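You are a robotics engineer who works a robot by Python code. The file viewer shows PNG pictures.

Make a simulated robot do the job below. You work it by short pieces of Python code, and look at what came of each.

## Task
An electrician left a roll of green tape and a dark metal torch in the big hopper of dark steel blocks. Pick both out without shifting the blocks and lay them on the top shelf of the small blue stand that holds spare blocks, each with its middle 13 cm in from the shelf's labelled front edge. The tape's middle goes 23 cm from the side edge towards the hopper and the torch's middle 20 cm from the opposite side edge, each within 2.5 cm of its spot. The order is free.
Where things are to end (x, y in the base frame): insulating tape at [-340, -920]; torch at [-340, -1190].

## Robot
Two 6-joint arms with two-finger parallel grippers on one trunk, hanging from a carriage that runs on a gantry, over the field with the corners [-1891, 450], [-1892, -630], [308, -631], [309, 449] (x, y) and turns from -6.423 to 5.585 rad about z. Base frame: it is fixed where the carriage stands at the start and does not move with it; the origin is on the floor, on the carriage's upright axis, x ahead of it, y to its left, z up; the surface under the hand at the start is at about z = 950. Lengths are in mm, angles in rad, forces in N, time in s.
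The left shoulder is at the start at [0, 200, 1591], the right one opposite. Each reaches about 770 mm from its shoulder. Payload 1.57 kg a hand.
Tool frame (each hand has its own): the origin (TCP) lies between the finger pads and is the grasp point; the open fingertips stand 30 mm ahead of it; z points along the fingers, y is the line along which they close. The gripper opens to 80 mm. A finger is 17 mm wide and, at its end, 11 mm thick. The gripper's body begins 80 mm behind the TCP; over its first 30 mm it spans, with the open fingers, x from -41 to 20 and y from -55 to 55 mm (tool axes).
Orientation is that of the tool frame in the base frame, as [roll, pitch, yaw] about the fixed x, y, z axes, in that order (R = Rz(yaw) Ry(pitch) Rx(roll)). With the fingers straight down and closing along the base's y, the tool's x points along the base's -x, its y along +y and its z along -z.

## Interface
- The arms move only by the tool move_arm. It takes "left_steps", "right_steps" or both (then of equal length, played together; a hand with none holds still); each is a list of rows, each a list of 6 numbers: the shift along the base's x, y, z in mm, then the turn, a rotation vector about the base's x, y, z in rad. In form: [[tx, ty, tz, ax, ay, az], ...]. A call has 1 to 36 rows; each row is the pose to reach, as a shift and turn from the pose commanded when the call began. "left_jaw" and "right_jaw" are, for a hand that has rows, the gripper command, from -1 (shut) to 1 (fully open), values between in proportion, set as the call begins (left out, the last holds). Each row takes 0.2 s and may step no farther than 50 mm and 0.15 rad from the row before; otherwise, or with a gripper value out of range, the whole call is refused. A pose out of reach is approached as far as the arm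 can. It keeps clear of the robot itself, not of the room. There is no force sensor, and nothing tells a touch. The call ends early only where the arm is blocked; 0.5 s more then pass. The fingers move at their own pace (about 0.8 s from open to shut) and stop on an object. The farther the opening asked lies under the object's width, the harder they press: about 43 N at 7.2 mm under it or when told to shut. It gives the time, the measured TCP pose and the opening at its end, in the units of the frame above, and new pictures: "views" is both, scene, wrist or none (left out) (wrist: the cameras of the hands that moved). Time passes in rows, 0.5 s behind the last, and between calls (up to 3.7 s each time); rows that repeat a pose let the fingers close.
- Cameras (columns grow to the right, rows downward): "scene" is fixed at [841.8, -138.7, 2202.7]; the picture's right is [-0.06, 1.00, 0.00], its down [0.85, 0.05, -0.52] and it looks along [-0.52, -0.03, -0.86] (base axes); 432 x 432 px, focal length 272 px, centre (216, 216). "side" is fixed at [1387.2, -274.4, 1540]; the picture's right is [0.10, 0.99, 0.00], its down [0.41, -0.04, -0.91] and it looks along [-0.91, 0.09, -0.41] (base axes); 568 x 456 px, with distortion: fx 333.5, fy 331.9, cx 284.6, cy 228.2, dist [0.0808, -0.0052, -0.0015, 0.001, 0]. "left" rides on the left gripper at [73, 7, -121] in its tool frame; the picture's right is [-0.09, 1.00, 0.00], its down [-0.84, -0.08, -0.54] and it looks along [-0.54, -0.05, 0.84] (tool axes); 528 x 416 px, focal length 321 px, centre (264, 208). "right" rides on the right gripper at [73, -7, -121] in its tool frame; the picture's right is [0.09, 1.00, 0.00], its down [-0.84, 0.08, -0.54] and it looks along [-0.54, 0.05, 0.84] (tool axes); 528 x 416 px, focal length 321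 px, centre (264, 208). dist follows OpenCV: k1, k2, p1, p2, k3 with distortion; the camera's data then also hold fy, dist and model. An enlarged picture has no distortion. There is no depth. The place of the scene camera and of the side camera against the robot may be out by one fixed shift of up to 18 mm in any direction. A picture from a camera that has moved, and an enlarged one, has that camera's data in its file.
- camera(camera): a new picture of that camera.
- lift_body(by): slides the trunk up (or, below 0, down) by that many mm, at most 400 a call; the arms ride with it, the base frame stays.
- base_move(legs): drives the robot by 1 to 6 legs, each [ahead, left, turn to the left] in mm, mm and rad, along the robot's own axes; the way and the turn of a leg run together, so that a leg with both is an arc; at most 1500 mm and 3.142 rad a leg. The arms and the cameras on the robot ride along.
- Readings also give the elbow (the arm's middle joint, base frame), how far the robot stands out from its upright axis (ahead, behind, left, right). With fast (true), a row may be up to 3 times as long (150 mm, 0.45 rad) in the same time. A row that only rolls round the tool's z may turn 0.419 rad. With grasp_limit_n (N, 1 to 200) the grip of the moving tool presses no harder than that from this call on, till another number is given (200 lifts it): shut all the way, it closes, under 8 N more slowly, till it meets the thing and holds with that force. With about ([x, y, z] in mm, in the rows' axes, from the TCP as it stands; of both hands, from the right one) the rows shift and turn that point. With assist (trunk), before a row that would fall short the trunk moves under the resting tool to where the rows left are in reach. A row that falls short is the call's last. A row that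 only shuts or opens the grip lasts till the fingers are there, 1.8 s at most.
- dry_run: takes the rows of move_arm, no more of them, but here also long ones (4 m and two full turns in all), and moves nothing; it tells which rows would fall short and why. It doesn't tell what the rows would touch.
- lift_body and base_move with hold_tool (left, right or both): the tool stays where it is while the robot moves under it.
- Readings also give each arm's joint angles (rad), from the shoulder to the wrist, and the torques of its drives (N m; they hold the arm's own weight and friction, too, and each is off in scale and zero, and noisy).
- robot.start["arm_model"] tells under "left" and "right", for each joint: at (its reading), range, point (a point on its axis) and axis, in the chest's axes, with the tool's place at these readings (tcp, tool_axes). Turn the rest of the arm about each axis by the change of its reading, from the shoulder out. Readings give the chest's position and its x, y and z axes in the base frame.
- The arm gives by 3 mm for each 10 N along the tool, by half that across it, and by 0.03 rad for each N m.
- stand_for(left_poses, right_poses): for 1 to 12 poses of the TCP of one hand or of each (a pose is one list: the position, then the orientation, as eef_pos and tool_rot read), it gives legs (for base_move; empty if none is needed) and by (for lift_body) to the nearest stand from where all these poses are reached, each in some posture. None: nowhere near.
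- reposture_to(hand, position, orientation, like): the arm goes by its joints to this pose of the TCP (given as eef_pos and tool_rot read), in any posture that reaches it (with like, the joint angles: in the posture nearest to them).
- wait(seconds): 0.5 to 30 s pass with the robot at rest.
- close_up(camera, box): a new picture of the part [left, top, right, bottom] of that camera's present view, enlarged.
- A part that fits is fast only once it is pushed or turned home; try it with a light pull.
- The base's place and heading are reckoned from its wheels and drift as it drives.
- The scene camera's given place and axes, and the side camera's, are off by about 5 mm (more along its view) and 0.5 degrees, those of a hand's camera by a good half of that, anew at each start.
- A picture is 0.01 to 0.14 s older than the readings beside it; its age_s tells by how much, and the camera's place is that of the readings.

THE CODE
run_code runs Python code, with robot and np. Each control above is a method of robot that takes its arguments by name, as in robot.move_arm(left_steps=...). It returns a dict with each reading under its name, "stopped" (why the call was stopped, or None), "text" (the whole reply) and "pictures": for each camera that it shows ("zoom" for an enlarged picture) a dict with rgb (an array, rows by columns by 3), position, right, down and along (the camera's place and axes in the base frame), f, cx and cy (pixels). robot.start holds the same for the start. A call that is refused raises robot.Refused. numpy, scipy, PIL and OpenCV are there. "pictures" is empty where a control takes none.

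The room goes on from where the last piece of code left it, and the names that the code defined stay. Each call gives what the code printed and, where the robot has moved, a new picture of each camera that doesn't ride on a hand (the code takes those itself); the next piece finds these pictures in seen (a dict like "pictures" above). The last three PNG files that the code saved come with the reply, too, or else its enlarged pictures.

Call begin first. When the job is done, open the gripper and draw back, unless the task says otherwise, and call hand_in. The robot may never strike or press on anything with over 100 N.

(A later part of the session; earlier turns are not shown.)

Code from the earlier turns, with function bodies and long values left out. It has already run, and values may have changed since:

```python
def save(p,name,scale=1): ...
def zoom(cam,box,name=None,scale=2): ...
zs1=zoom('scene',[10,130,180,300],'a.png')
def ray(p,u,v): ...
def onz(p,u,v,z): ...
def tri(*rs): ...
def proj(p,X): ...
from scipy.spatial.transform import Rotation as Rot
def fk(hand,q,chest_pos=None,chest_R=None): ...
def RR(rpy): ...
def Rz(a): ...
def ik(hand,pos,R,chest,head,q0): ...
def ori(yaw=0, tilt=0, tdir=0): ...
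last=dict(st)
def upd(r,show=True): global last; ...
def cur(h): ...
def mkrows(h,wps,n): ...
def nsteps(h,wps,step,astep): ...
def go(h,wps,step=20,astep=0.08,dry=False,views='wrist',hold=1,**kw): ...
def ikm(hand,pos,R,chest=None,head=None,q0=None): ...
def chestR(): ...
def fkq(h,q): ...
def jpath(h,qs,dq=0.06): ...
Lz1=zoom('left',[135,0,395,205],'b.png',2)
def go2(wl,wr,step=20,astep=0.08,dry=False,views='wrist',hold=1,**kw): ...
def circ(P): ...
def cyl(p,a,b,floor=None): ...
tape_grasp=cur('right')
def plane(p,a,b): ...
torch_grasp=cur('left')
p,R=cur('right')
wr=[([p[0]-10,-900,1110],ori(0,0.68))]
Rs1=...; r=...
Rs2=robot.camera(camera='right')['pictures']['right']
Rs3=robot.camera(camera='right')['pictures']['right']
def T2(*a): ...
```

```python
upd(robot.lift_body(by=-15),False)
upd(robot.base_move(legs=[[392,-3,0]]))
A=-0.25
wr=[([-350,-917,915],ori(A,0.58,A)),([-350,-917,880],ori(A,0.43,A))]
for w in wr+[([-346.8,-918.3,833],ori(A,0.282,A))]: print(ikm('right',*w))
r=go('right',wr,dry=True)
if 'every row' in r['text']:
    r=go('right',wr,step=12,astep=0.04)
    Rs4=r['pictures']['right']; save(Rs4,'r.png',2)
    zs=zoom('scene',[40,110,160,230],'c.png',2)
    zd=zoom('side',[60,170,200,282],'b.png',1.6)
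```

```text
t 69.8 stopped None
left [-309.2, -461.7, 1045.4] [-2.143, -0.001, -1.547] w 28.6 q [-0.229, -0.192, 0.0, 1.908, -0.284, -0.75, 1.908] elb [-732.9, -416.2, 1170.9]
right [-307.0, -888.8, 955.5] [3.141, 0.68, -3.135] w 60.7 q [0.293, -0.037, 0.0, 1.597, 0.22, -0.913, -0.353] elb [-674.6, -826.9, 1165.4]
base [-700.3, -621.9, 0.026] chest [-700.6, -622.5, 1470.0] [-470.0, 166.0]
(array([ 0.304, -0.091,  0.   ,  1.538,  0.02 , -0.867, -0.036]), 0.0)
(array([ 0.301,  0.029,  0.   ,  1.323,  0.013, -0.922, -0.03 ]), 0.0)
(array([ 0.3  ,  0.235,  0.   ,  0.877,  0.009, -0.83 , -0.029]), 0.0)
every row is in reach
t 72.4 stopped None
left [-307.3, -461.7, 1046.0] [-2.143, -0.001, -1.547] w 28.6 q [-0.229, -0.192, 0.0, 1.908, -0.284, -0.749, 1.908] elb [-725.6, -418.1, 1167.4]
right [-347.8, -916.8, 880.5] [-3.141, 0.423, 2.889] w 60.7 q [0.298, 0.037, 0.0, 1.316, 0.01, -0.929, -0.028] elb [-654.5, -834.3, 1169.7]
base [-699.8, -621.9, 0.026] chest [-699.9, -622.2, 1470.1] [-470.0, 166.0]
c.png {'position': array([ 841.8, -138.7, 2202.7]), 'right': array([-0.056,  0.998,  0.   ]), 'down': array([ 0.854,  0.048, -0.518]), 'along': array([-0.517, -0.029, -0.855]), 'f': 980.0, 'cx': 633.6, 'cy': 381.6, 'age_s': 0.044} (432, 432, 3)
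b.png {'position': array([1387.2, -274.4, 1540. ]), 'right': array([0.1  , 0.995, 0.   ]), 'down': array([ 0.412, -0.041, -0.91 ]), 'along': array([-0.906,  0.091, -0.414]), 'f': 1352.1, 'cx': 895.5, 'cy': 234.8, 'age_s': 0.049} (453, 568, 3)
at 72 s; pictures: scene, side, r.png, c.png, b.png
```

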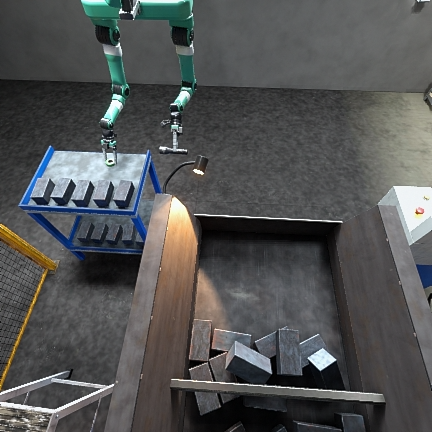

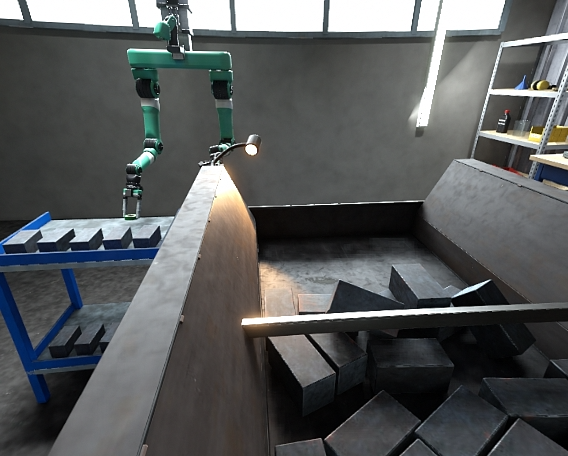

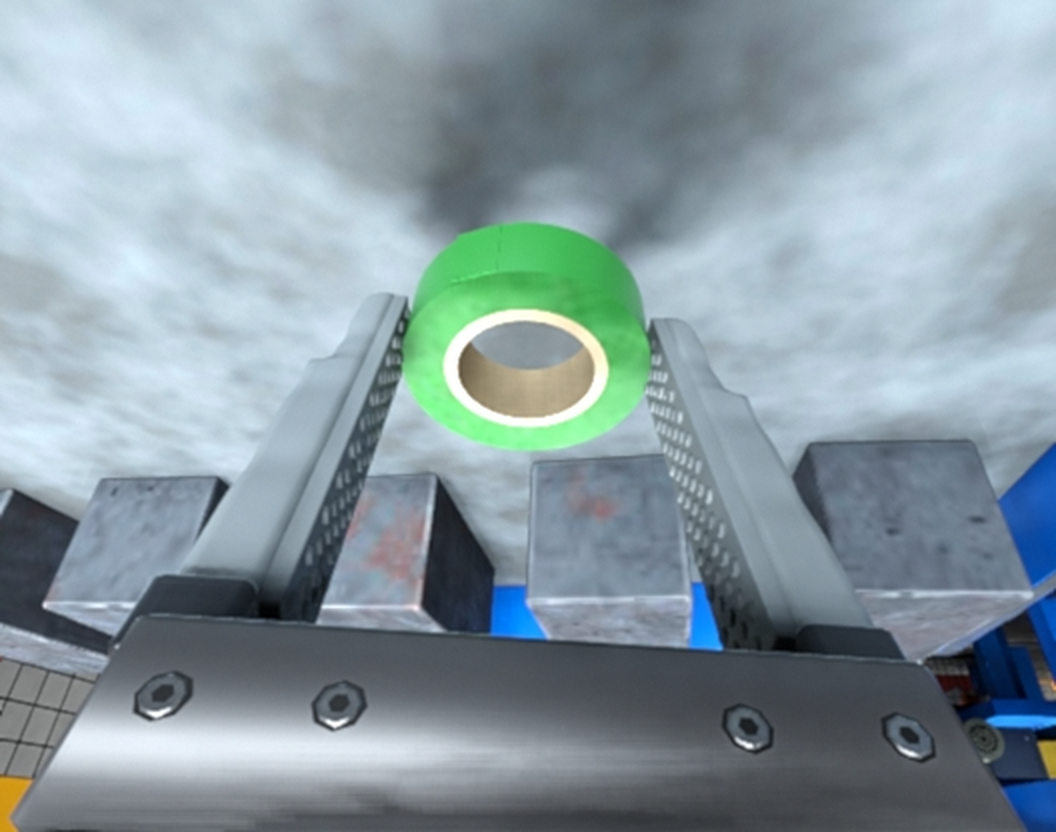

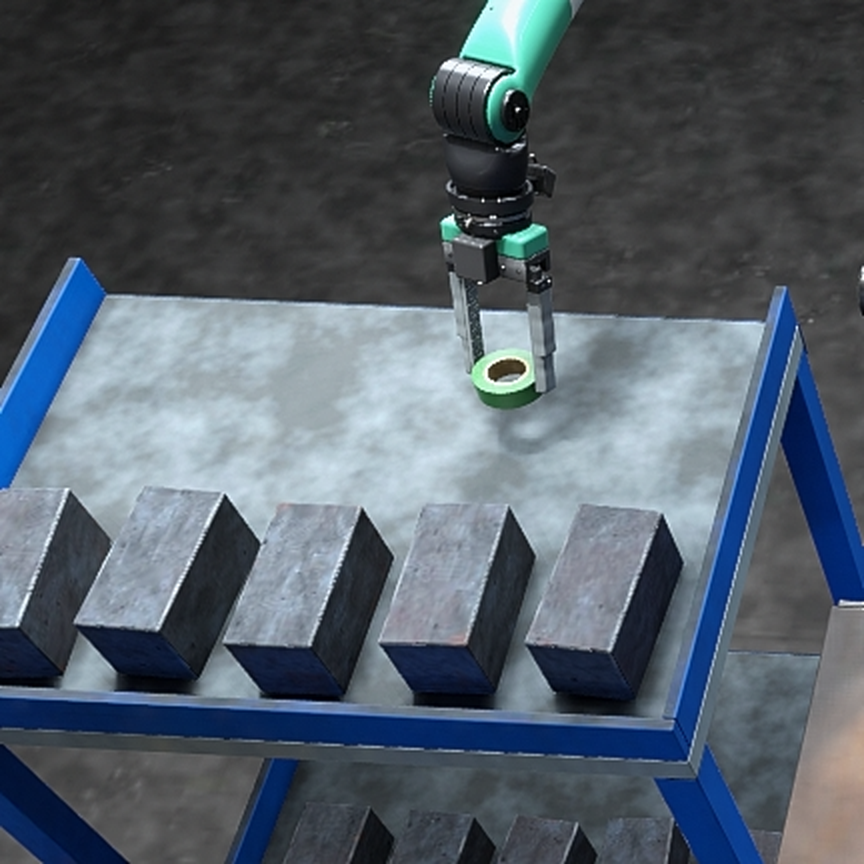

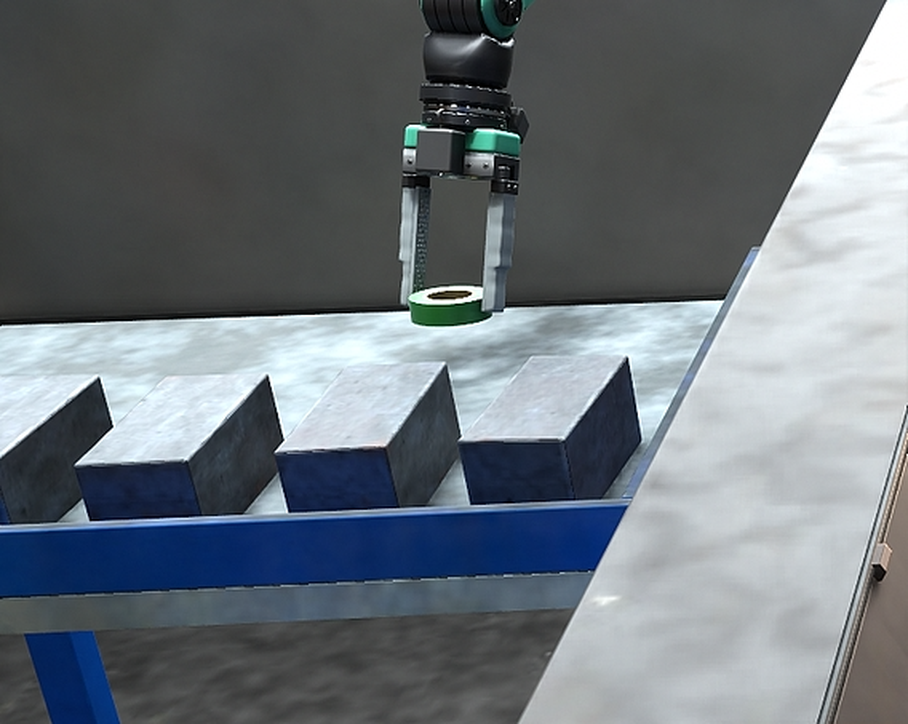

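```python
print('blk5 br',onz(Rs4,972/2,440/2,800),onz(Rs1,707/2,209/2,800),onz(Rs3,649/2,428/2,800))
print('blk5 bl',onz(Rs4,809/2,443/2,800),onz(Rs1,624/2,198/2,800))
print('blk4 bl',onz(Rs4,532/2,462/2,800),onz(Rs1,467/2,188/2,800))
print('blk2 bl',onz(Rs4,101/2,478/2,800),onz(Rs1,167/2,156/2,800))
print('blk5 tr',T2((Rs4,1034,597),(Rs1,707,282)))
print('blk5 br',T2((Rs4,972,440),(Rs1,707,209)), T2((Rs4,532,462),(Rs1,467,188)))
tp,tR=tape_grasp; tape_top_tool=tR.T@(np.array([602,-81.5,971])-tp)
p,R=cur('right'); top=p+R@tape_top_tool; print('tape top by odometry',top)
print('scene',onz(zs,506/2,370/2,top[2]),'corners',onz(zs,105/2,294/2,800),onz(zs,765/2,322/2,800))
print('tri fixed cams tape',tri(ray(zs,506/2,370/2),ray(zd,450/1.6,295/1.6)))
print('tri fixed cams blk5 bottom',tri(ray(zs,683/2,563/2),ray(zd,641/1.6,440/1.6)),'top',tri(ray(zs,661/2,512/2),ray(zd,626/1.6,356/1.6)))
print('rail top',tri(ray(zs,786/2,286/2),ray(zd,760/1.6,247/1.6)))
```

```text
blk5 br [-177.774 -742.695  800.   ] [-174.257 -737.569  800.   ] [-171.043 -738.396  800.   ]
blk5 bl [-182.775 -815.022  800.   ] [-178.872 -811.969  800.   ]
blk4 bl [-177.829 -949.04   800.   ] [-173.207 -947.62   800.   ]
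blk2 bl [ -184.323 -1196.095   800.   ] [ -179.382 -1198.172   800.   ]
blk5 tr (array([-171.4, -739. ,  871.2]), [0.2, 0.2])
blk5 br (array([-160.8, -733.1,  790.1]), [0.5, 0.5]) (array([-169.5, -949.2,  796.2]), [1.5, 1.5])
tape top by odometry [-339.203 -918.755  868.217]
scene [-342.693 -895.907  868.217] corners [ -479.028 -1351.847   800.   ] [-478.371 -699.979  800.   ]
tri fixed cams tape (array([-358.4, -915. ,  851.4]), [8.6, 8.6])
tri fixed cams blk5 bottom (array([-195.7, -732.7,  787.4]), [8.8, 8.8]) top (array([-196.7, -733.7,  859.2]), [8.7, 8.7])
rail top (array([-496.7, -687.1,  832.4]), [10.7, 10.7])
at 72 s; pictures: none, as the robot has not moved
```

```python
Rt=ori(A,0.282,A)
r=go('right',[([-349,-918.5,855],ori(A,0.33,A)),([-349,-918.5,842],Rt)],step=7,astep=0.03,views='none')
def probe(h,dz,n):
    for i in range(n):
        r=upd(robot.move_arm(**{h+'_steps':[[0,0,dz,0,0,0]]*2},views='none'),False)
        print(r[h+'_eef_pos'],r[h+'_tool_rot'],r[h+'_joint torques'],r[h+'_gripper_width'],r['stopped'])
print(last['right_joint torques'])
probe('right',-2,4)
Rs5=robot.camera(camera='right')['pictures']['right']; save(Rs5,'r.png',1.5)
zs=zoom('scene',[76,128,148,200],'c.png',2)
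```

```text
t 74.0 stopped None
left [-307.5, -461.6, 1045.9] [-2.143, -0.001, -1.547] w 28.6 q [-0.229, -0.192, 0.0, 1.908, -0.284, -0.75, 1.908] elb [-725.6, -418.1, 1167.4]
right [-349.9, -919.6, 842.0] [-3.138, 0.289, 2.892] w 60.7 q [0.3, 0.19, 0.0, 0.984, 0.005, -0.887, -0.03] elb [-609.0, -847.8, 1178.6]
base [-699.8, -621.9, 0.026] chest [-700.0, -622.2, 1470.1] [-470.0, 166.0]
[0.31, 7.48, -0.26, 3.52, 0.05, 0.12, -0.07]
[-350.7, -918.5, 839.6] [-3.138, 0.289, 2.892] [0.35, 8.21, -0.27, 3.0, 0.05, 0.28, -0.08] 60.7 None
[-349.5, -918.7, 836.9] [-3.136, 0.286, 2.893] [0.36, 8.61, -0.23, 3.04, 0.04, 0.25, -0.07] 60.7 None
[-352.0, -918.5, 835.8] [-3.138, 0.287, 2.893] [0.44, 8.31, -0.22, 3.13, 0.07, 0.24, -0.09] 60.7 None
[-350.3, -919.1, 834.4] [-3.14, 0.285, 2.892] [0.52, 7.99, -0.2, 2.38, 0.1, 0.29, -0.11] 60.7 None
c.png {'position': array([ 841.8, -138.7, 2202.7]), 'right': array([-0.056,  0.998,  0.   ]), 'down': array([ 0.854,  0.048, -0.518]), 'along': array([-0.517, -0.029, -0.855]), 'f': 1633.4, 'cx': 840.0, 'cy': 528.0, 'age_s': 0.035} (432, 432, 3)
at 76 s; pictures: scene, side, r.png, c.png
```

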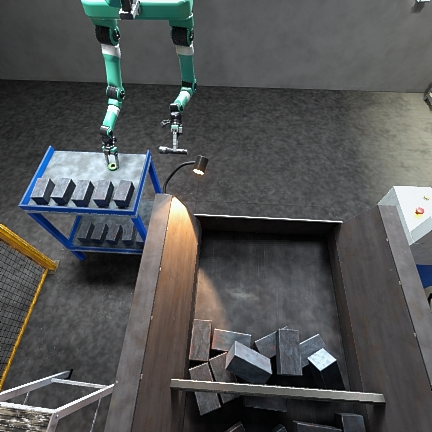

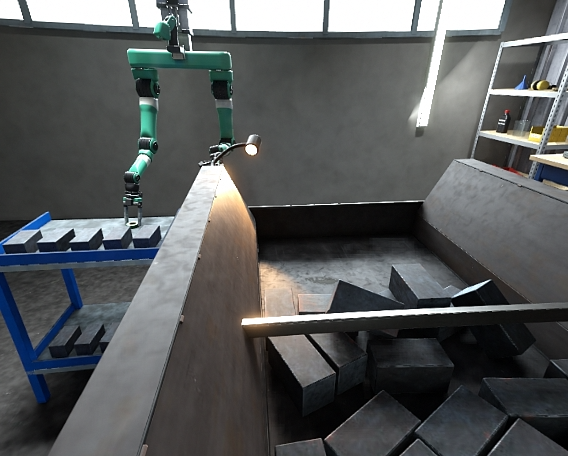

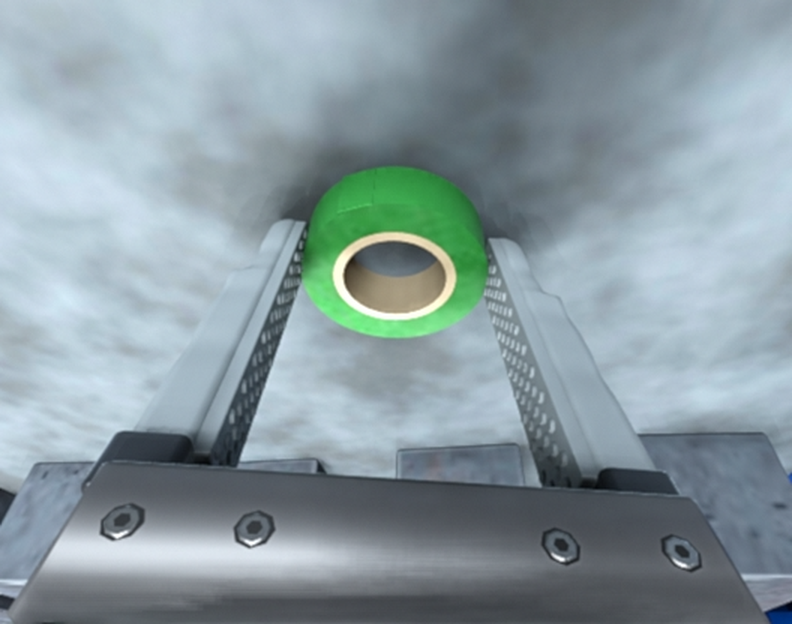

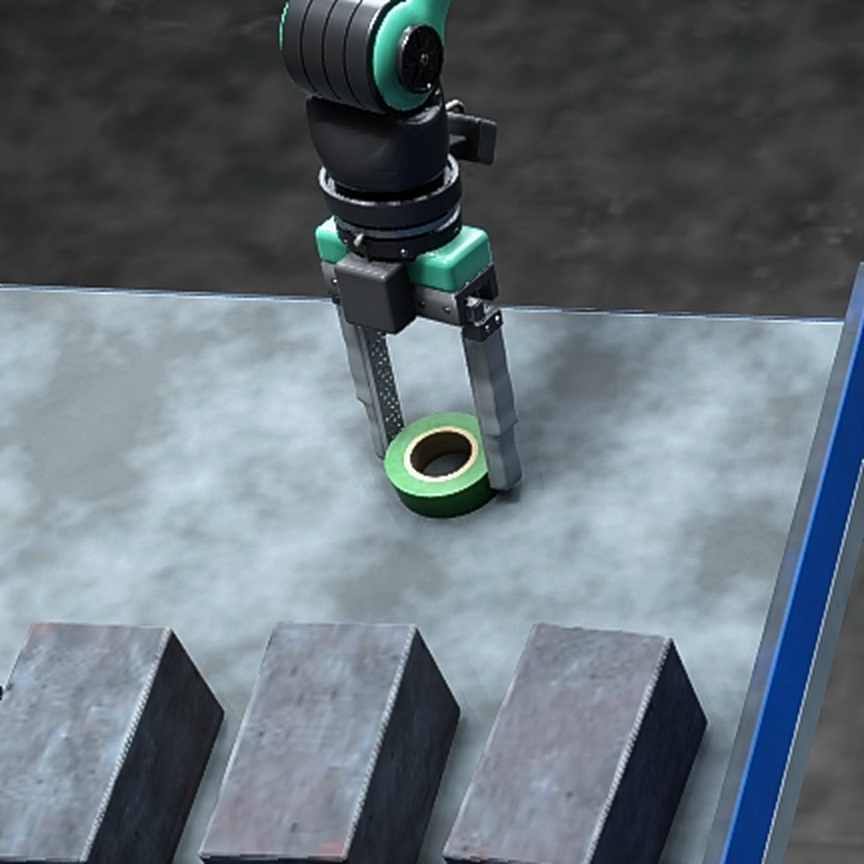

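```python
probe('right',-1.2,1)
```

```text
[-350.2, -919.1, 834.3] [-3.14, 0.287, 2.892] [0.37, 6.51, -0.21, 2.38, -0.12, 0.35, -0.06] 60.7 None
at 77 s; pictures: scene, side
```

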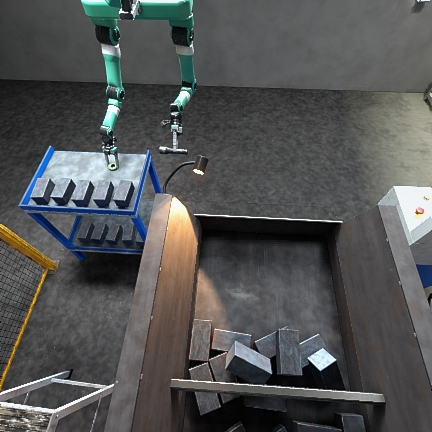

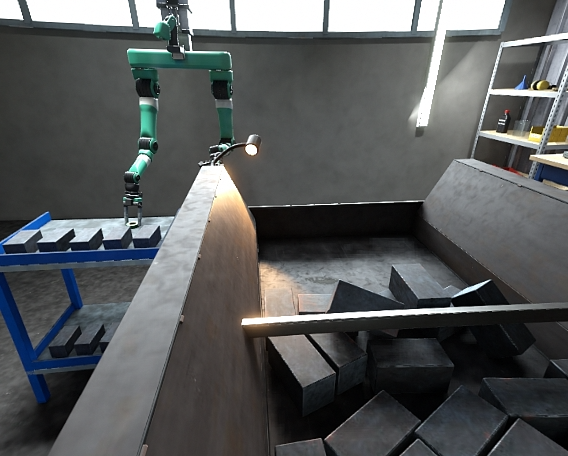

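```python
r=upd(robot.move_arm(right_steps=[[0,0,0.7,0,0,0]]*6,right_jaw=1,views='wrist'))
save(r['pictures']['right'],'r.png',1.5)
p,R=cur('right')
if last['right_gripper_width']>76:
    r=go('right',[(p+[-2,0,25],ori(A,0.35,A)),(p+[-15,4,60],ori(A,0.5,A))],step=9,astep=0.04)
    Rs6=r['pictures']['right']; save(Rs6,'r2.png',1.5)
    wr=[([-330,-880,1050],ori(A,1.0,A))]
    r=go('right',wr,dry=True)
    if 'every row' in r['text']: go('right',wr,step=20,astep=0.06,views='none')
    zs=zoom('scene',[40,110,160,230],'c.png',2)
```

```text
t 78.3 stopped None
left [-307.4, -461.7, 1046.0] [-2.143, -0.001, -1.547] w 28.6 q [-0.229, -0.192, 0.0, 1.908, -0.284, -0.75, 1.908] elb [-725.6, -418.1, 1167.4]
right [-351.2, -919.1, 832.6] [-3.14, 0.287, 2.892] w 79.8 q [0.302, 0.218, 0.0, 0.901, 0.009, -0.833, -0.033] elb [-600.1, -849.2, 1181.7]
base [-699.8, -621.9, 0.026] chest [-700.0, -622.2, 1470.1] [-470.0, 166.0]
t 80.5 stopped None
left [-307.4, -461.6, 1046.0] [-2.143, -0.001, -1.547] w 28.6 q [-0.229, -0.192, 0.0, 1.908, -0.284, -0.75, 1.908] elb [-725.6, -418.1, 1167.4]
right [-365.9, -914.6, 894.3] [3.142, 0.499, 2.894] w 79.8 q [0.311, -0.08, 0.0, 1.473, 0.023, -0.895, -0.049] elb [-684.2, -825.1, 1168.1]
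base [-699.8, -621.9, 0.026] chest [-700.0, -622.2, 1470.1] [-470.0, 166.0]
every row is in reach
t 82.7 stopped None
left [-307.4, -461.7, 1045.9] [-2.143, -0.001, -1.547] w 28.6 q [-0.229, -0.192, 0.0, 1.908, -0.284, -0.75, 1.908] elb [-725.6, -418.1, 1167.4]
right [-329.1, -880.5, 1048.4] [3.134, 1.001, 2.891] w 79.8 q [0.096, -0.288, 0.0, 2.0, -0.218, -0.73, 0.262] elb [-746.8, -818.7, 1169.8]
base [-699.8, -621.9, 0.026] chest [-700.0, -622.2, 1470.1] [-470.0, 166.0]
c.png {'position': array([ 841.8, -138.7, 2202.7]), 'right': array([-0.056,  0.998,  0.   ]), 'down': array([ 0.854,  0.048, -0.518]), 'along': array([-0.517, -0.029, -0.855]), 'f': 980.0, 'cx': 633.6, 'cy': 381.6, 'age_s': 0.033} (432, 432, 3)
at 83 s; pictures: scene, side, r.png, r2.png, c.png
```

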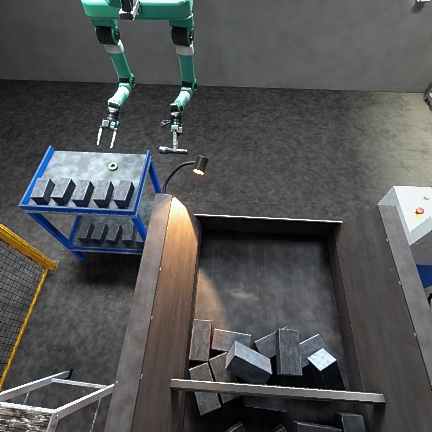

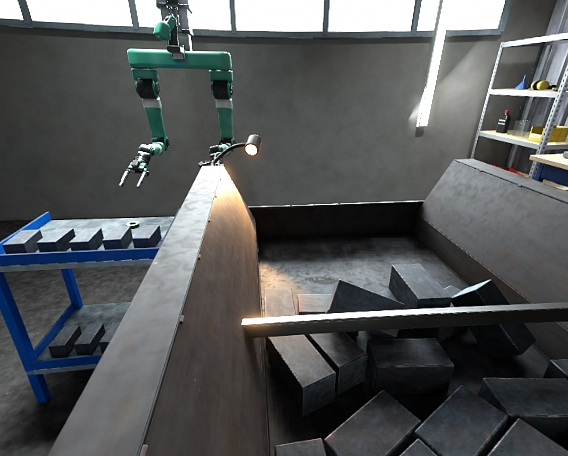

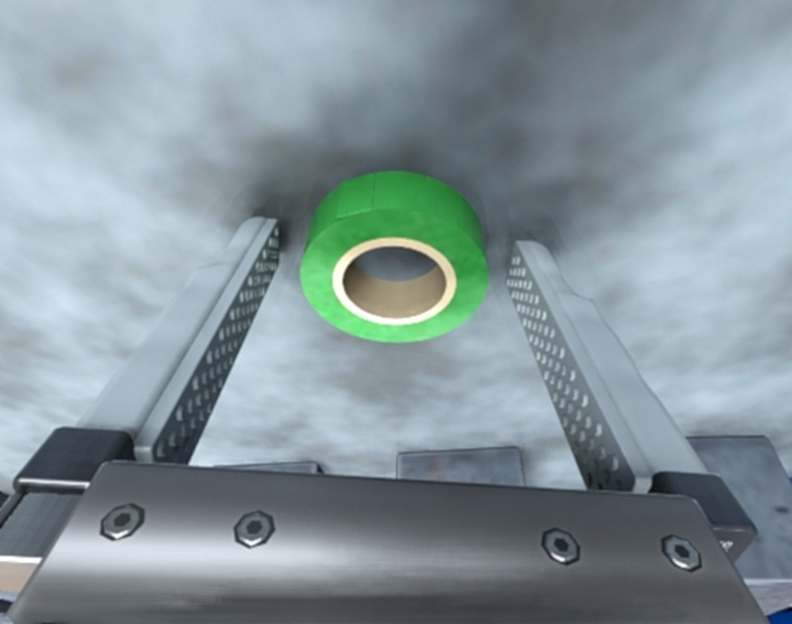

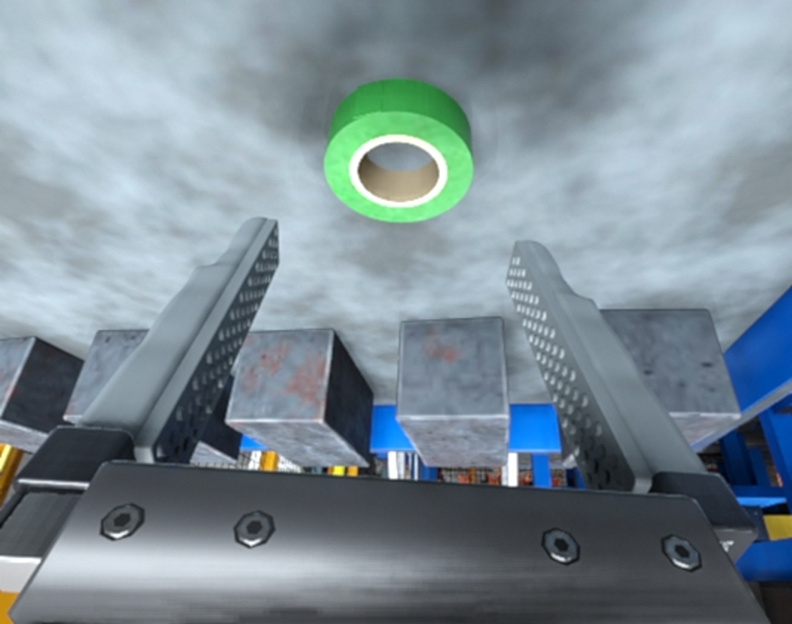

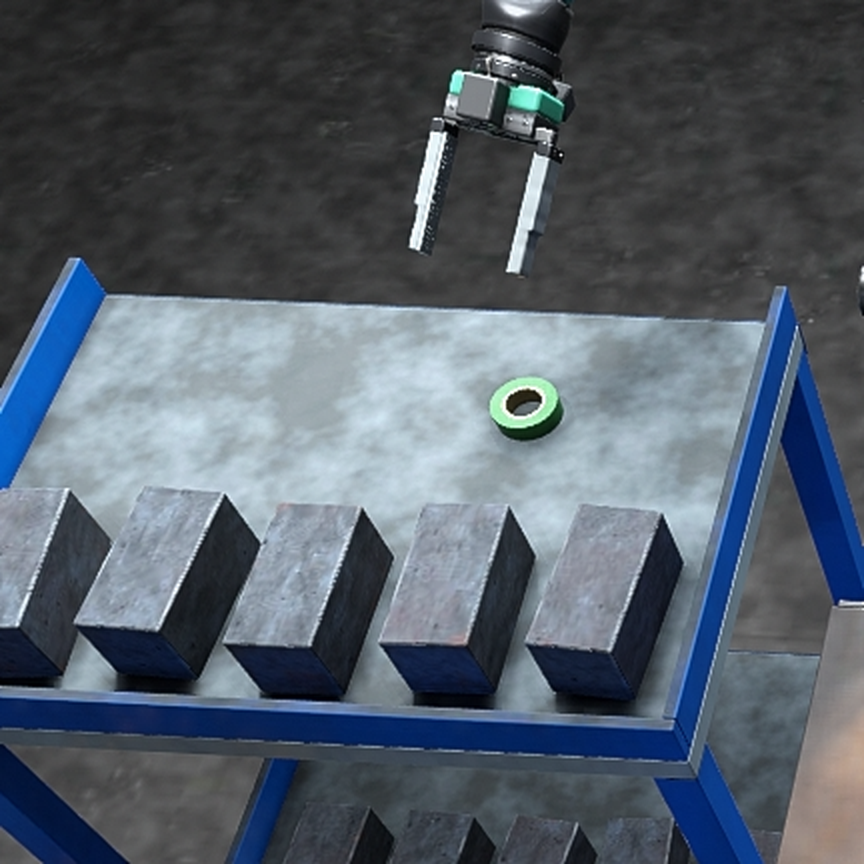

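```python
print('tape',circ([onz(Rs6,u/1.5,v/1.5,821) for u,v in ((324,162),(473,170),(399,111),(398,222))]), 'blk5 br',onz(Rs6,709/1.5,310/1.5,801))
h0=last['robot x, y, heading'][2]
upd(robot.base_move(legs=[[0,0,-2.8-h0]]))
def leg_to(x,y):
    bx,by,h=last['robot x, y, heading']; dx,dy=x-bx,y-by
    return [float(dx*np.cos(h)+dy*np.sin(h)),float(-dx*np.sin(h)+dy*np.cos(h)),0]
print(leg_to(-410,-628))
```

```text
tape (array([-343.213, -920.969]), np.float64(30.41330513623913)) blk5 br [-176.912 -739.94   801.   ]
t 89.4 stopped None
left [-1007.9, -913.5, 1045.3] [-2.144, 0.001, 1.967] w 28.6 q [-0.229, -0.192, 0.0, 1.908, -0.286, -0.75, 1.908] elb [-598.8, -802.3, 1169.4]
right [-1140.3, -516.2, 1047.1] [3.133, 1.0, 0.119] w 79.8 q [0.093, -0.288, 0.0, 1.997, -0.222, -0.726, 0.267] elb [-726.0, -419.1, 1171.0]
base [-697.6, -622.6, -2.744] chest [-700.3, -622.1, 1470.1] [-470.0, 166.0]
[-263.0751094470412, 116.3374694130284, 0]
at 89 s; pictures: scene, side
```

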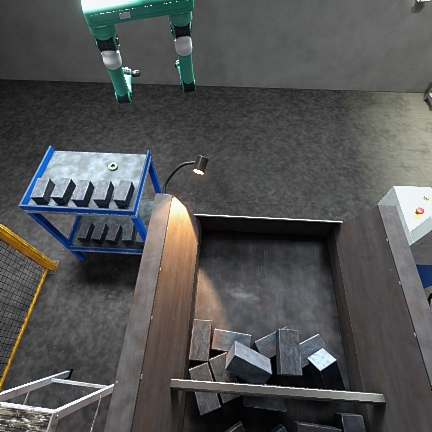

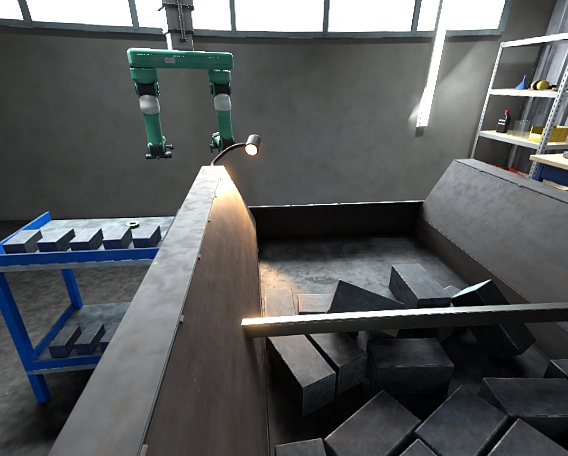

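```python
upd(robot.base_move(legs=[leg_to(-415,-626)]))
hd=last['robot x, y, heading'][2]
j1=-np.pi/2-hd
wp=jpath('left',[[j1,-0.2,0,1.85,0,-0.8,np.pi/2]],dq=0.07)
print(len(wp),wp[-1][0])
r=go('left',wp,step=45,astep=0.14,dry=True)
if 'every row' in r['text']:
    r=go('left',wp,step=45,astep=0.14)
    Ls1=r['pictures']['left']; save(Ls1,'l.png',2)
    zs=zoom('scene',[10,70,170,230],'c.png',2)
```

```text
t 91.5 stopped None
left [-726.9, -919.3, 1045.1] [-2.144, 0.001, 1.969] w 28.6 q [-0.229, -0.192, 0.0, 1.908, -0.284, -0.75, 1.908] elb [-319.9, -807.5, 1166.2]
right [-860.3, -524.5, 1047.4] [3.134, 1.0, 0.123] w 79.8 q [0.091, -0.288, 0.0, 1.997, -0.223, -0.726, 0.269] elb [-446.2, -427.9, 1170.7]
base [-423.1, -630.0, -2.742] chest [-420.9, -628.5, 1469.6] [-470.0, 166.0]
21 [ -344.536 -1191.03   1002.801]
every row is in reach
t 96.5 stopped None
left [-343.6, -1191.7, 1004.2] [-2.291, -0.004, 3.138] w 28.6 q [1.175, -0.192, 0.0, 1.845, 0.007, -0.801, 1.567] elb [-341.3, -786.8, 1167.0]
right [-860.3, -523.0, 1048.6] [3.134, 1.0, 0.123] w 79.8 q [0.091, -0.288, 0.0, 1.997, -0.222, -0.726, 0.267] elb [-446.2, -427.9, 1170.7]
base [-416.4, -629.1, -2.747] chest [-419.7, -626.9, 1470.0] [-470.0, 166.0]
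c.png {'position': array([ 841.8, -138.7, 2202.7]), 'right': array([-0.056,  0.998,  0.   ]), 'down': array([ 0.854,  0.048, -0.518]), 'along': array([-0.517, -0.029, -0.855]), 'f': 735.0, 'cx': 556.2, 'cy': 394.2, 'age_s': 0.029} (432, 432, 3)
at 96 s; pictures: scene, side, l.png, c.png
```

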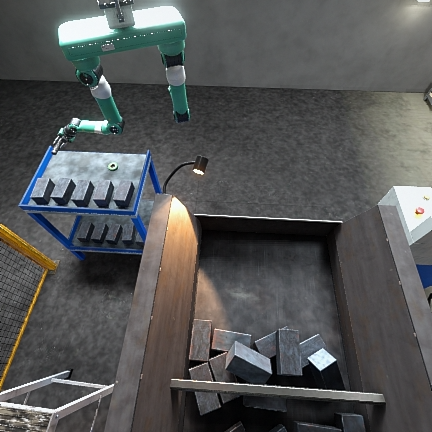

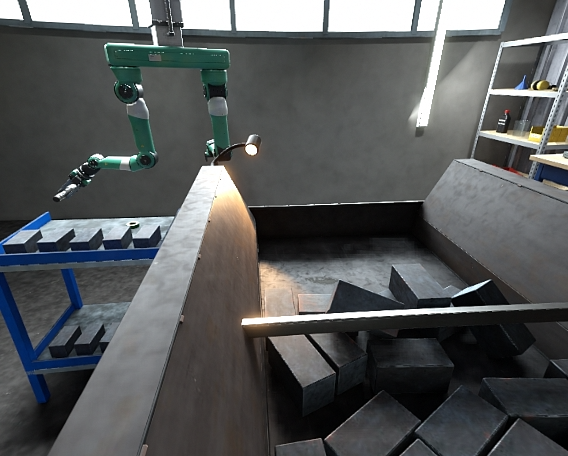

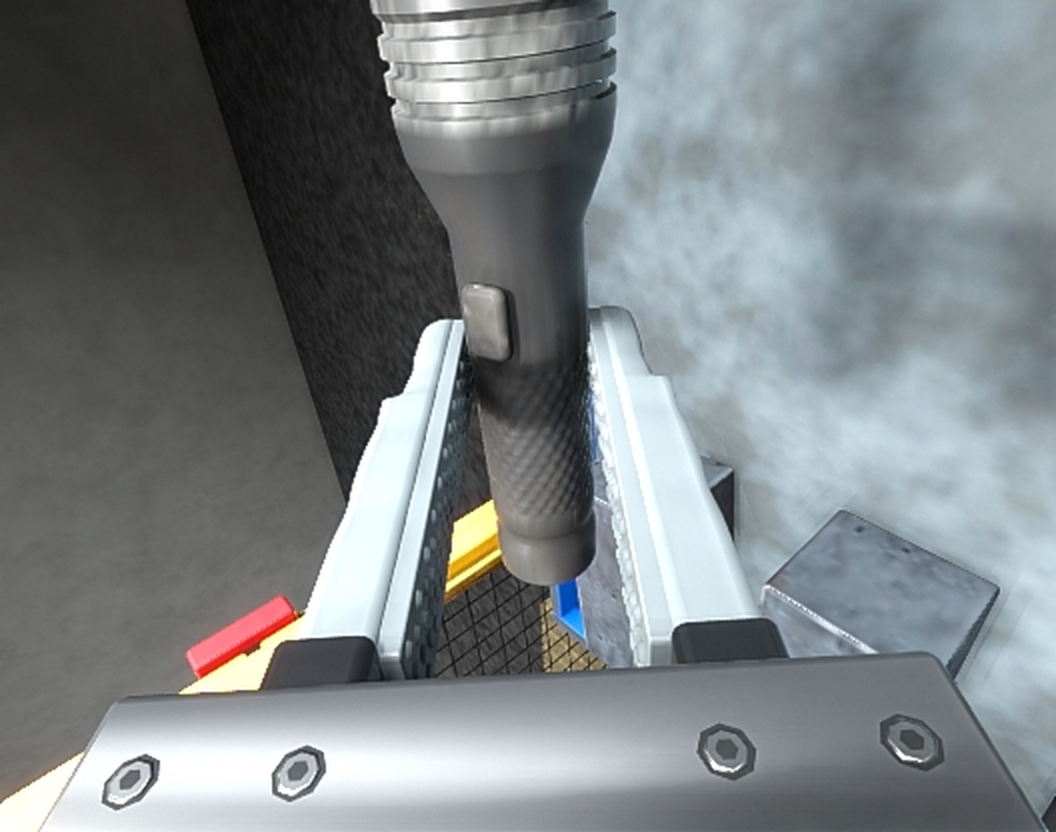

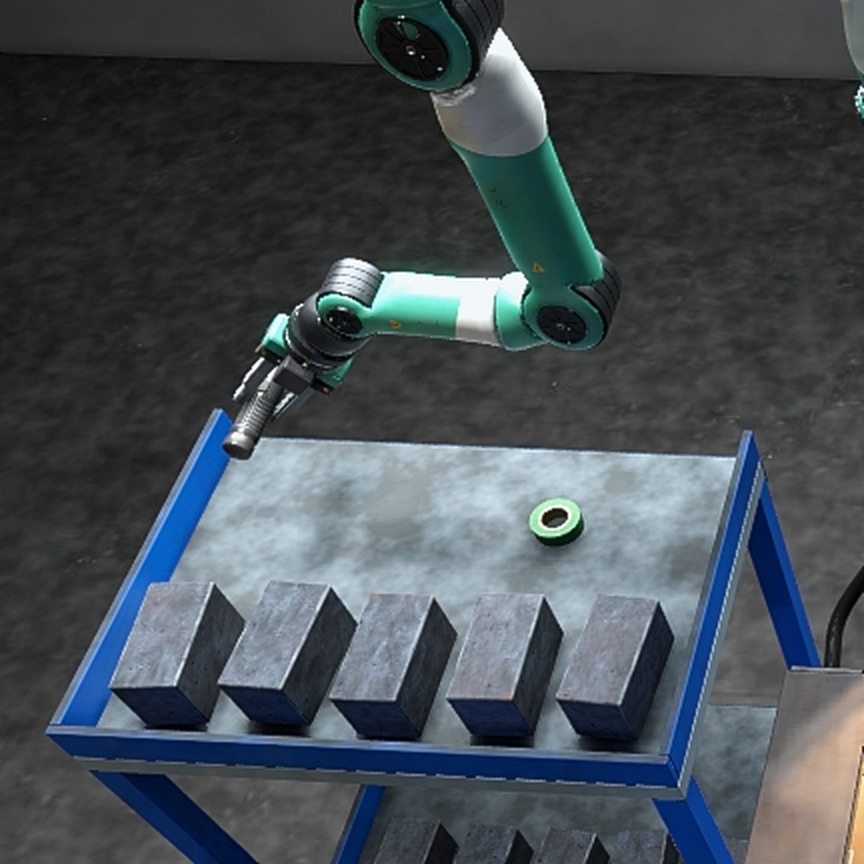

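```python
def on_axis(p,u,v):
    o,d=ray(p,u,v); a0=np.array([493.2,272,969.5]); a=np.array([-0.03,1,-0.033]);a/=np.linalg.norm(a)
    s=np.linalg.lstsq(np.c_[d,-a],a0-o,rcond=None)[0]; return a0+a*s[1]
hd_=on_axis(Lz1,(70+122)/4,(255+495)/4); tl=on_axis(Lz1,990/2,272/2); print(hd_,tl,(hd_+tl)/2)
gp,gR=torch_grasp; mid_tool=gR.T@((hd_+tl)/2-gp); mid_tool[1]=0; print(mid_tool)
print('blk2 bl',onz(Ls1,842/2,511/2,801),'br',onz(Ls1,998/2,590/2,801),'ref',onz(Rs1,167/2,156/2,801),onz(Rs1,257/2,166/2,801))
B=-np.pi/2
Rp=Rz(B-0.03)@gR; print(Rot.from_matrix(Rp).as_euler('xyz'), Rp@mid_tool)
tgt=np.array([-340,-1190,0])-Rp@mid_tool; tgt[2]=gp[2]-150; print(tgt)
wl=[([tgt[0],tgt[1]+3,930],ori(B+np.pi/2,0.6,B)),([tgt[0],tgt[1]+3,880],ori(B+np.pi/2,0.39,B))]
for w in wl+[(tgt,Rp)]: print(ikm('left',*w))
r=go('left',wl,dry=True)
if 'every row' in r['text']:
    r=go('left',wl,step=12,astep=0.045)
    Ls2=r['pictures']['left']; save(Ls2,'l.png',2)
    zs=zoom('scene',[20,110,140,230],'c.png',2)
    zd=zoom('side',[0,170,140,282],'b.png',1.6)
```

```text
[495.935 180.84  972.508] [490.932 347.584 967.006] [493.434 264.212 969.757]
[ 9.279  0.    21.497]
blk2 bl [ -176.982 -1196.536   801.   ] br [ -173.162 -1123.754   801.   ] ref [ -180.666 -1197.355   801.   ] [ -178.342 -1124.193   801.   ]
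[-2.965 -0.003 -3.141] [ -9.339  -3.784 -21.134]
[ -330.661 -1186.216   840.7  ]
(array([ 1.226, -0.066,  0.   ,  1.567,  0.036, -0.901,  1.507]), 0.0)
(array([ 1.219,  0.104,  0.   ,  1.245,  0.02 , -0.96 ,  1.52 ]), 0.0)
(array([ 1.215,  0.379,  0.   ,  0.709,  0.012, -0.912,  1.527]), 0.0)
every row is in reach
t 99.9 stopped None
left [-332.0, -1183.7, 877.9] [-2.749, 0.001, -3.137] w 28.6 q [1.211, 0.105, 0.0, 1.236, 0.016, -0.949, 1.527] elb [-338.5, -878.2, 1170.8]
right [-860.4, -522.9, 1048.6] [3.134, 1.0, 0.123] w 79.8 q [0.091, -0.288, 0.0, 1.997, -0.223, -0.726, 0.267] elb [-446.2, -427.9, 1170.7]
base [-416.4, -629.1, -2.747] chest [-419.7, -626.8, 1470.0] [-470.0, 166.0]
c.png {'position': array([ 841.8, -138.7, 2202.7]), 'right': array([-0.056,  0.998,  0.   ]), 'down': array([ 0.854,  0.048, -0.518]), 'along': array([-0.517, -0.029, -0.855]), 'f': 980.0, 'cx': 705.6, 'cy': 381.6, 'age_s': 0.02} (432, 432, 3)
b.png {'position': array([1387.2, -274.4, 1540. ]), 'right': array([0.1  , 0.995, 0.   ]), 'down': array([ 0.412, -0.041, -0.91 ]), 'along': array([-0.906,  0.091, -0.414]), 'f': 1364.6, 'cx': 1130.2, 'cy': 234.8, 'age_s': 0.025} (453, 568, 3)
at 100 s; pictures: scene, side, l.png, c.png, b.png
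```

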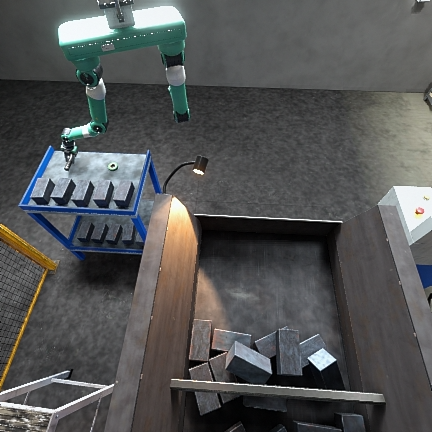

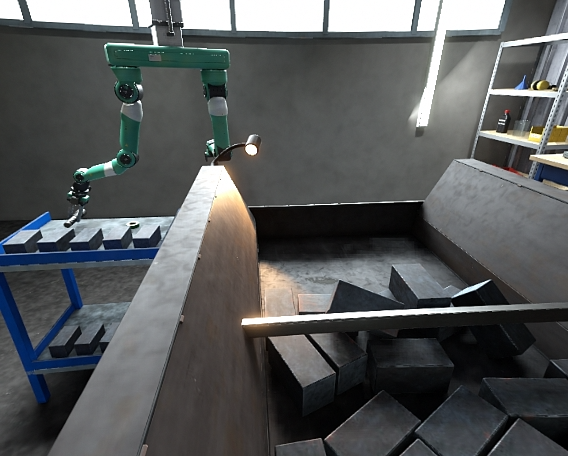

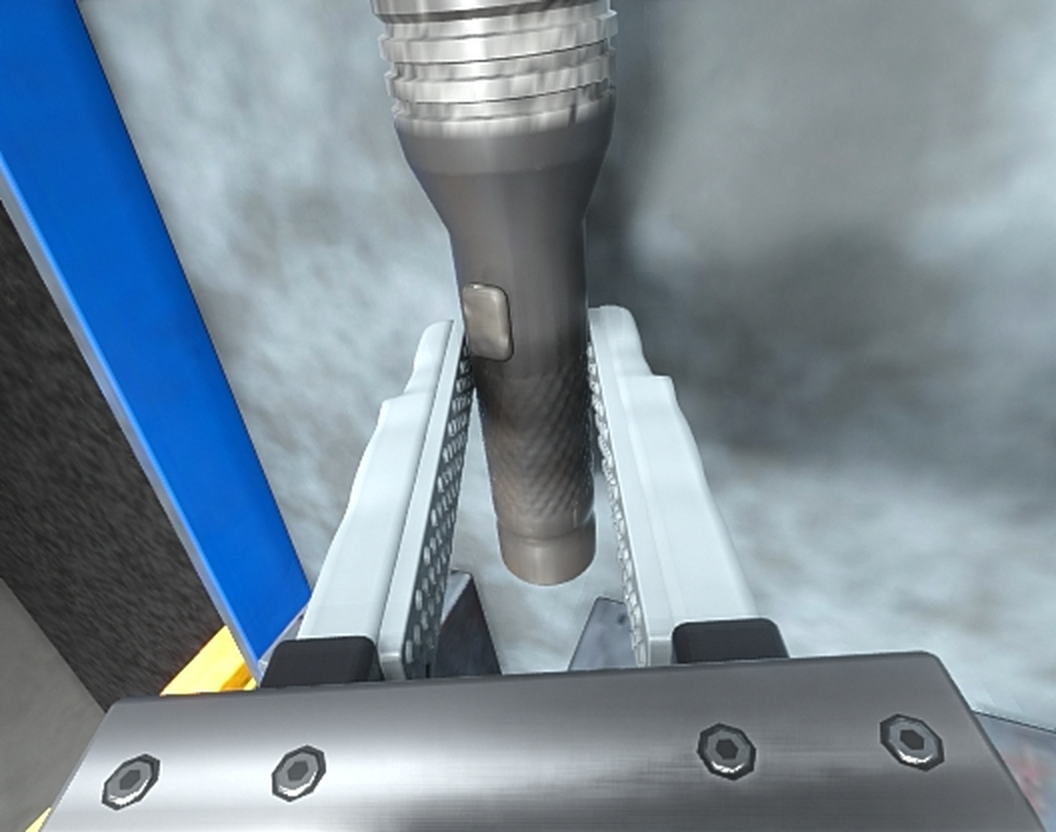

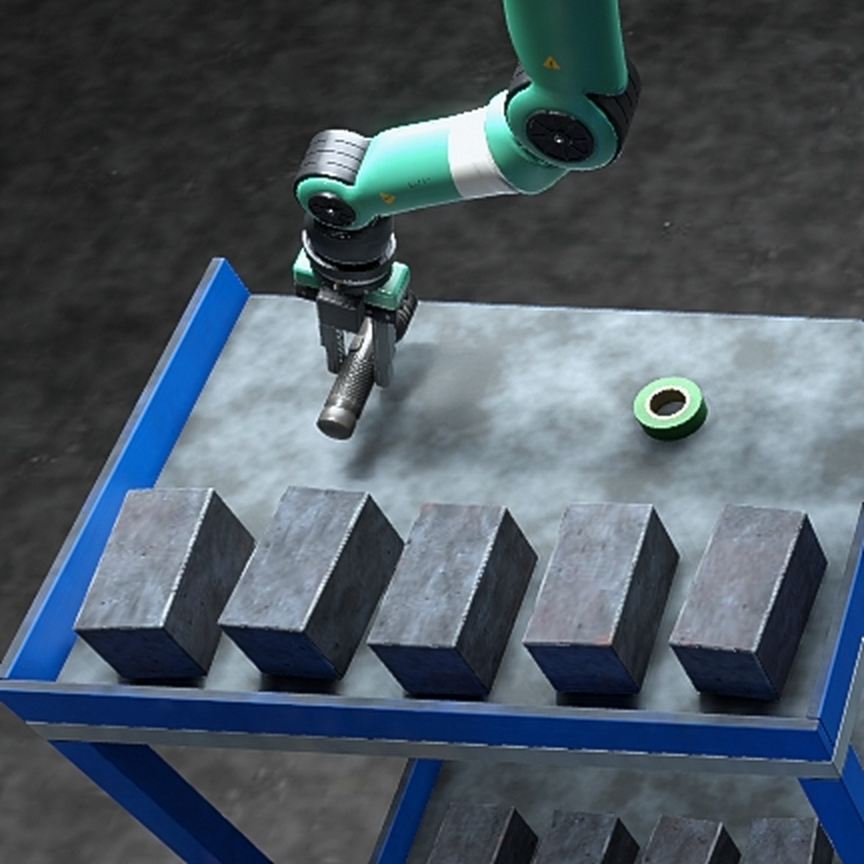

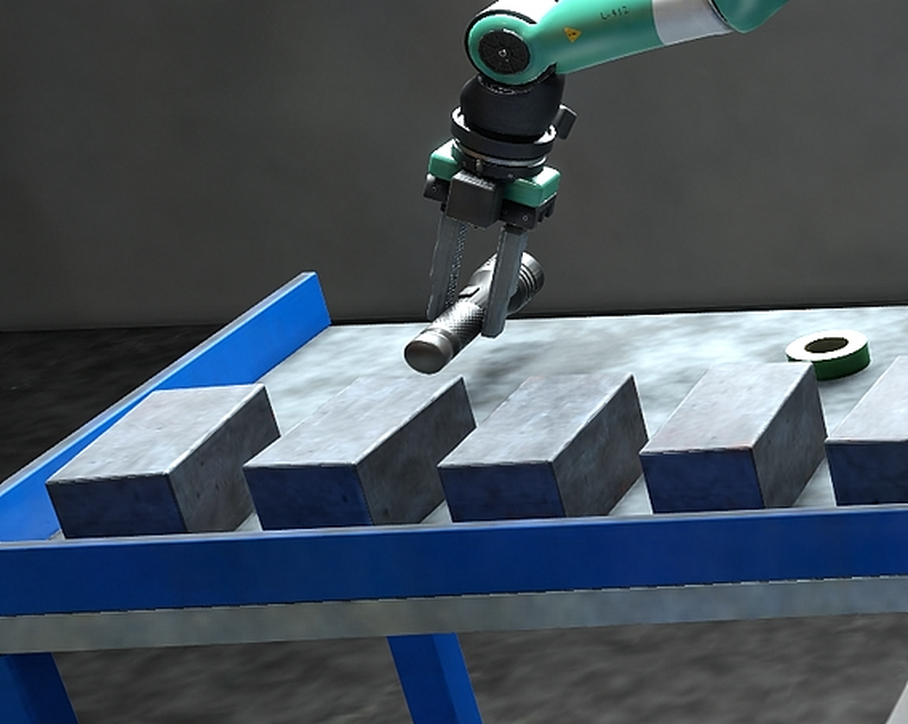

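```python
print('rail foot',onz(Ls2,88/2,0,801),onz(Ls2,308/2,585/2,801),'blk2 bl',onz(Ls2,597/2,597/2,801),'blk1 br',onz(Ls2,471/2,573/2,801))
wl=[(tgt+[0,1,20],ori(B+np.pi/2,0.29,B)),(tgt+[0,0,7],Rp)]
for w in wl: print(ikm('left',*w))
r=go('left',wl,dry=True)
if 'every row' in r['text']:
    r=go('left',wl,step=6,astep=0.03,views='none')
    print(last['left_joint torques'])
    probe('left',-2,3)
```

```text
rail foot [ -416.991 -1372.852   801.   ] [ -123.602 -1378.894   801.   ] blk2 bl [ -176.954 -1197.6     801.   ] blk1 br [ -171.45 -1262.01   801.  ]
(array([ 1.216,  0.214,  0.   ,  1.037,  0.014, -0.96 ,  1.525]), 0.7)
(array([ 1.215,  0.355,  0.   ,  0.782,  0.012, -0.96 ,  1.528]), 0.7)
left hand would fall short: row 3 (row 3: joint 5 at its end (1 is at the shoulder); short by 5.0 mm and 0.052 rad; no clear posture reaches the last pose from here; it does with the tool turned by [-0.262, 0.0, 0.0] rad about the base axes; with assist the robot looks for a place from which the rows are in reach)
at 100 s; pictures: scene, side
```

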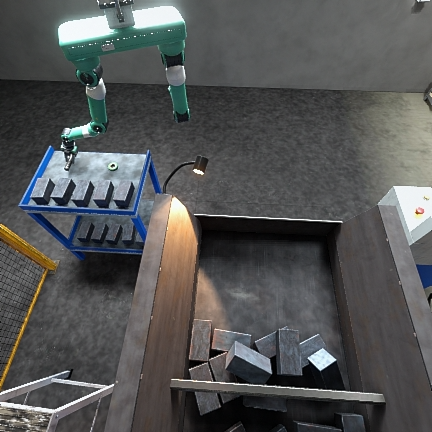

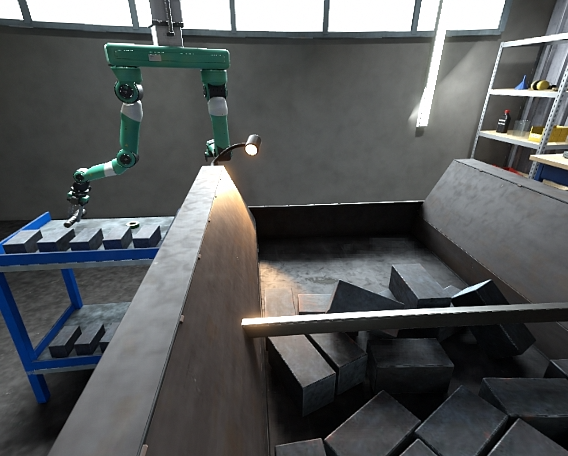

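```python
upd(robot.lift_body(by=8))
wl=[(tgt+[0,1,22],ori(B+np.pi/2,0.30,B)),(tgt+[0,0,7],Rp)]
for w in wl+[(tgt,Rp),(tgt-[0,0,4],Rp)]: print(ikm('left',*w))
r=go('left',wl,step=6,astep=0.03,dry=True)
if 'every row' in r['text']:
    r=go('left',wl,step=6,astep=0.03,views='none')
    print(last['left_joint torques'])
    probe('left',-2,2)
```

```text
t 100.7 stopped None
left [-330.5, -1184.9, 885.7] [-2.749, 0.001, -3.137] w 28.6 q [1.211, 0.101, 0.0, 1.255, 0.016, -0.963, 1.529] elb [-343.5, -877.0, 1176.8]
right [-859.3, -523.3, 1056.9] [3.132, 1.0, 0.121] w 79.8 q [0.093, -0.288, 0.0, 2.009, -0.218, -0.738, 0.262] elb [-445.6, -428.2, 1172.7]
base [-416.4, -629.1, -2.747] chest [-420.3, -628.2, 1475.8] [-478.0, 158.0]
(array([ 1.218,  0.209,  0.   ,  1.027,  0.015, -0.937,  1.521]), 0.0)
(array([ 1.217,  0.367,  0.   ,  0.737,  0.012, -0.927,  1.525]), 0.0)
(array([ 1.217,  0.399,  0.   ,  0.643,  0.013, -0.866,  1.524]), 0.0)
(array([ 1.217,  0.422,  0.   ,  0.578,  0.014, -0.824,  1.523]), 0.0)
every row is in reach
t 103.0 stopped None
left [-333.6, -1186.3, 848.5] [-2.969, -0.003, 3.138] w 28.6 q [1.204, 0.374, 0.0, 0.723, 0.009, -0.922, 1.531] elb [-338.8, -956.3, 1208.9]
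right [-859.3, -523.2, 1057.0] [3.134, 1.0, 0.123] w 79.8 q [0.093, -0.288, 0.0, 1.998, -0.22, -0.728, 0.264] elb [-443.5, -429.3, 1176.1]
base [-416.4, -629.1, -2.747] chest [-419.2, -628.8, 1477.5] [-478.0, 158.0]
[0.4, 9.52, -0.01, 3.6, 0.0, 0.24, -0.03]
[-333.1, -1185.7, 847.7] [-2.969, -0.003, 3.138] [0.58, 10.24, -0.01, 3.25, -0.02, 0.37, -0.02] 28.6 None
[-332.3, -1185.3, 845.5] [-2.967, -0.003, 3.138] [0.35, 10.38, -0.02, 3.2, -0.03, 0.4, -0.03] 28.6 None
at 104 s; pictures: scene, side
```

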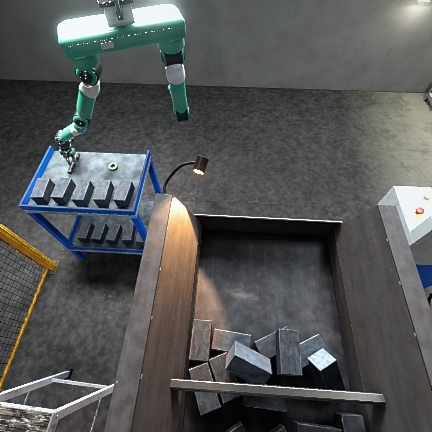

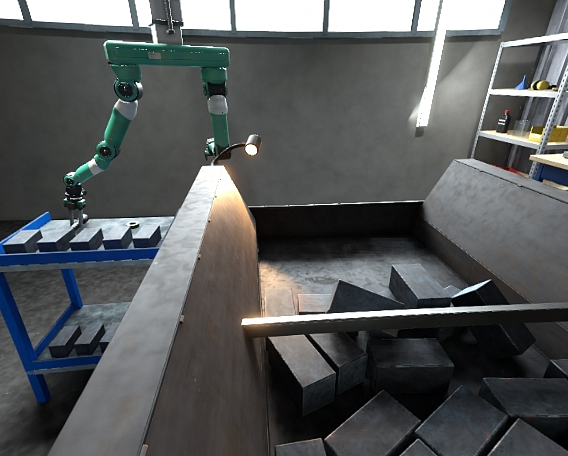

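```python
for i in range(6):
    probe('left',-1.5,1)
    if last['left_joint torques'][1]<9.0 or last['left_eef_pos'][2]<838.5: break
Ls3=robot.camera(camera='left')['pictures']['left']; save(Ls3,'l.png',1.5)
zs=zoom('scene',[36,126,108,198],'c.png',2)
```

```text
[-331.9, -1186.9, 843.5] [-2.969, -0.003, 3.138] [0.41, 10.27, 0.0, 3.12, -0.04, 0.32, 0.0] 28.6 None
[-332.2, -1185.0, 842.4] [-2.967, -0.003, 3.138] [0.41, 10.35, 0.05, 2.97, -0.02, 0.29, -0.01] 28.6 None
[-331.7, -1185.8, 841.1] [-2.967, -0.005, 3.138] [0.38, 9.16, 0.0, 3.27, -0.04, 0.28, -0.02] 28.6 None
[-331.7, -1186.1, 841.0] [-2.967, -0.004, 3.136] [0.37, 8.49, -0.06, 2.79, -0.05, 0.37, -0.04] 28.6 None
c.png {'position': array([ 841.8, -138.7, 2202.7]), 'right': array([-0.056,  0.998,  0.   ]), 'down': array([ 0.854,  0.048, -0.518]), 'along': array([-0.517, -0.029, -0.855]), 'f': 1633.4, 'cx': 1080.0, 'cy': 540.0, 'age_s': 0.035} (432, 432, 3)
at 107 s; pictures: scene, side, l.png, c.png
```

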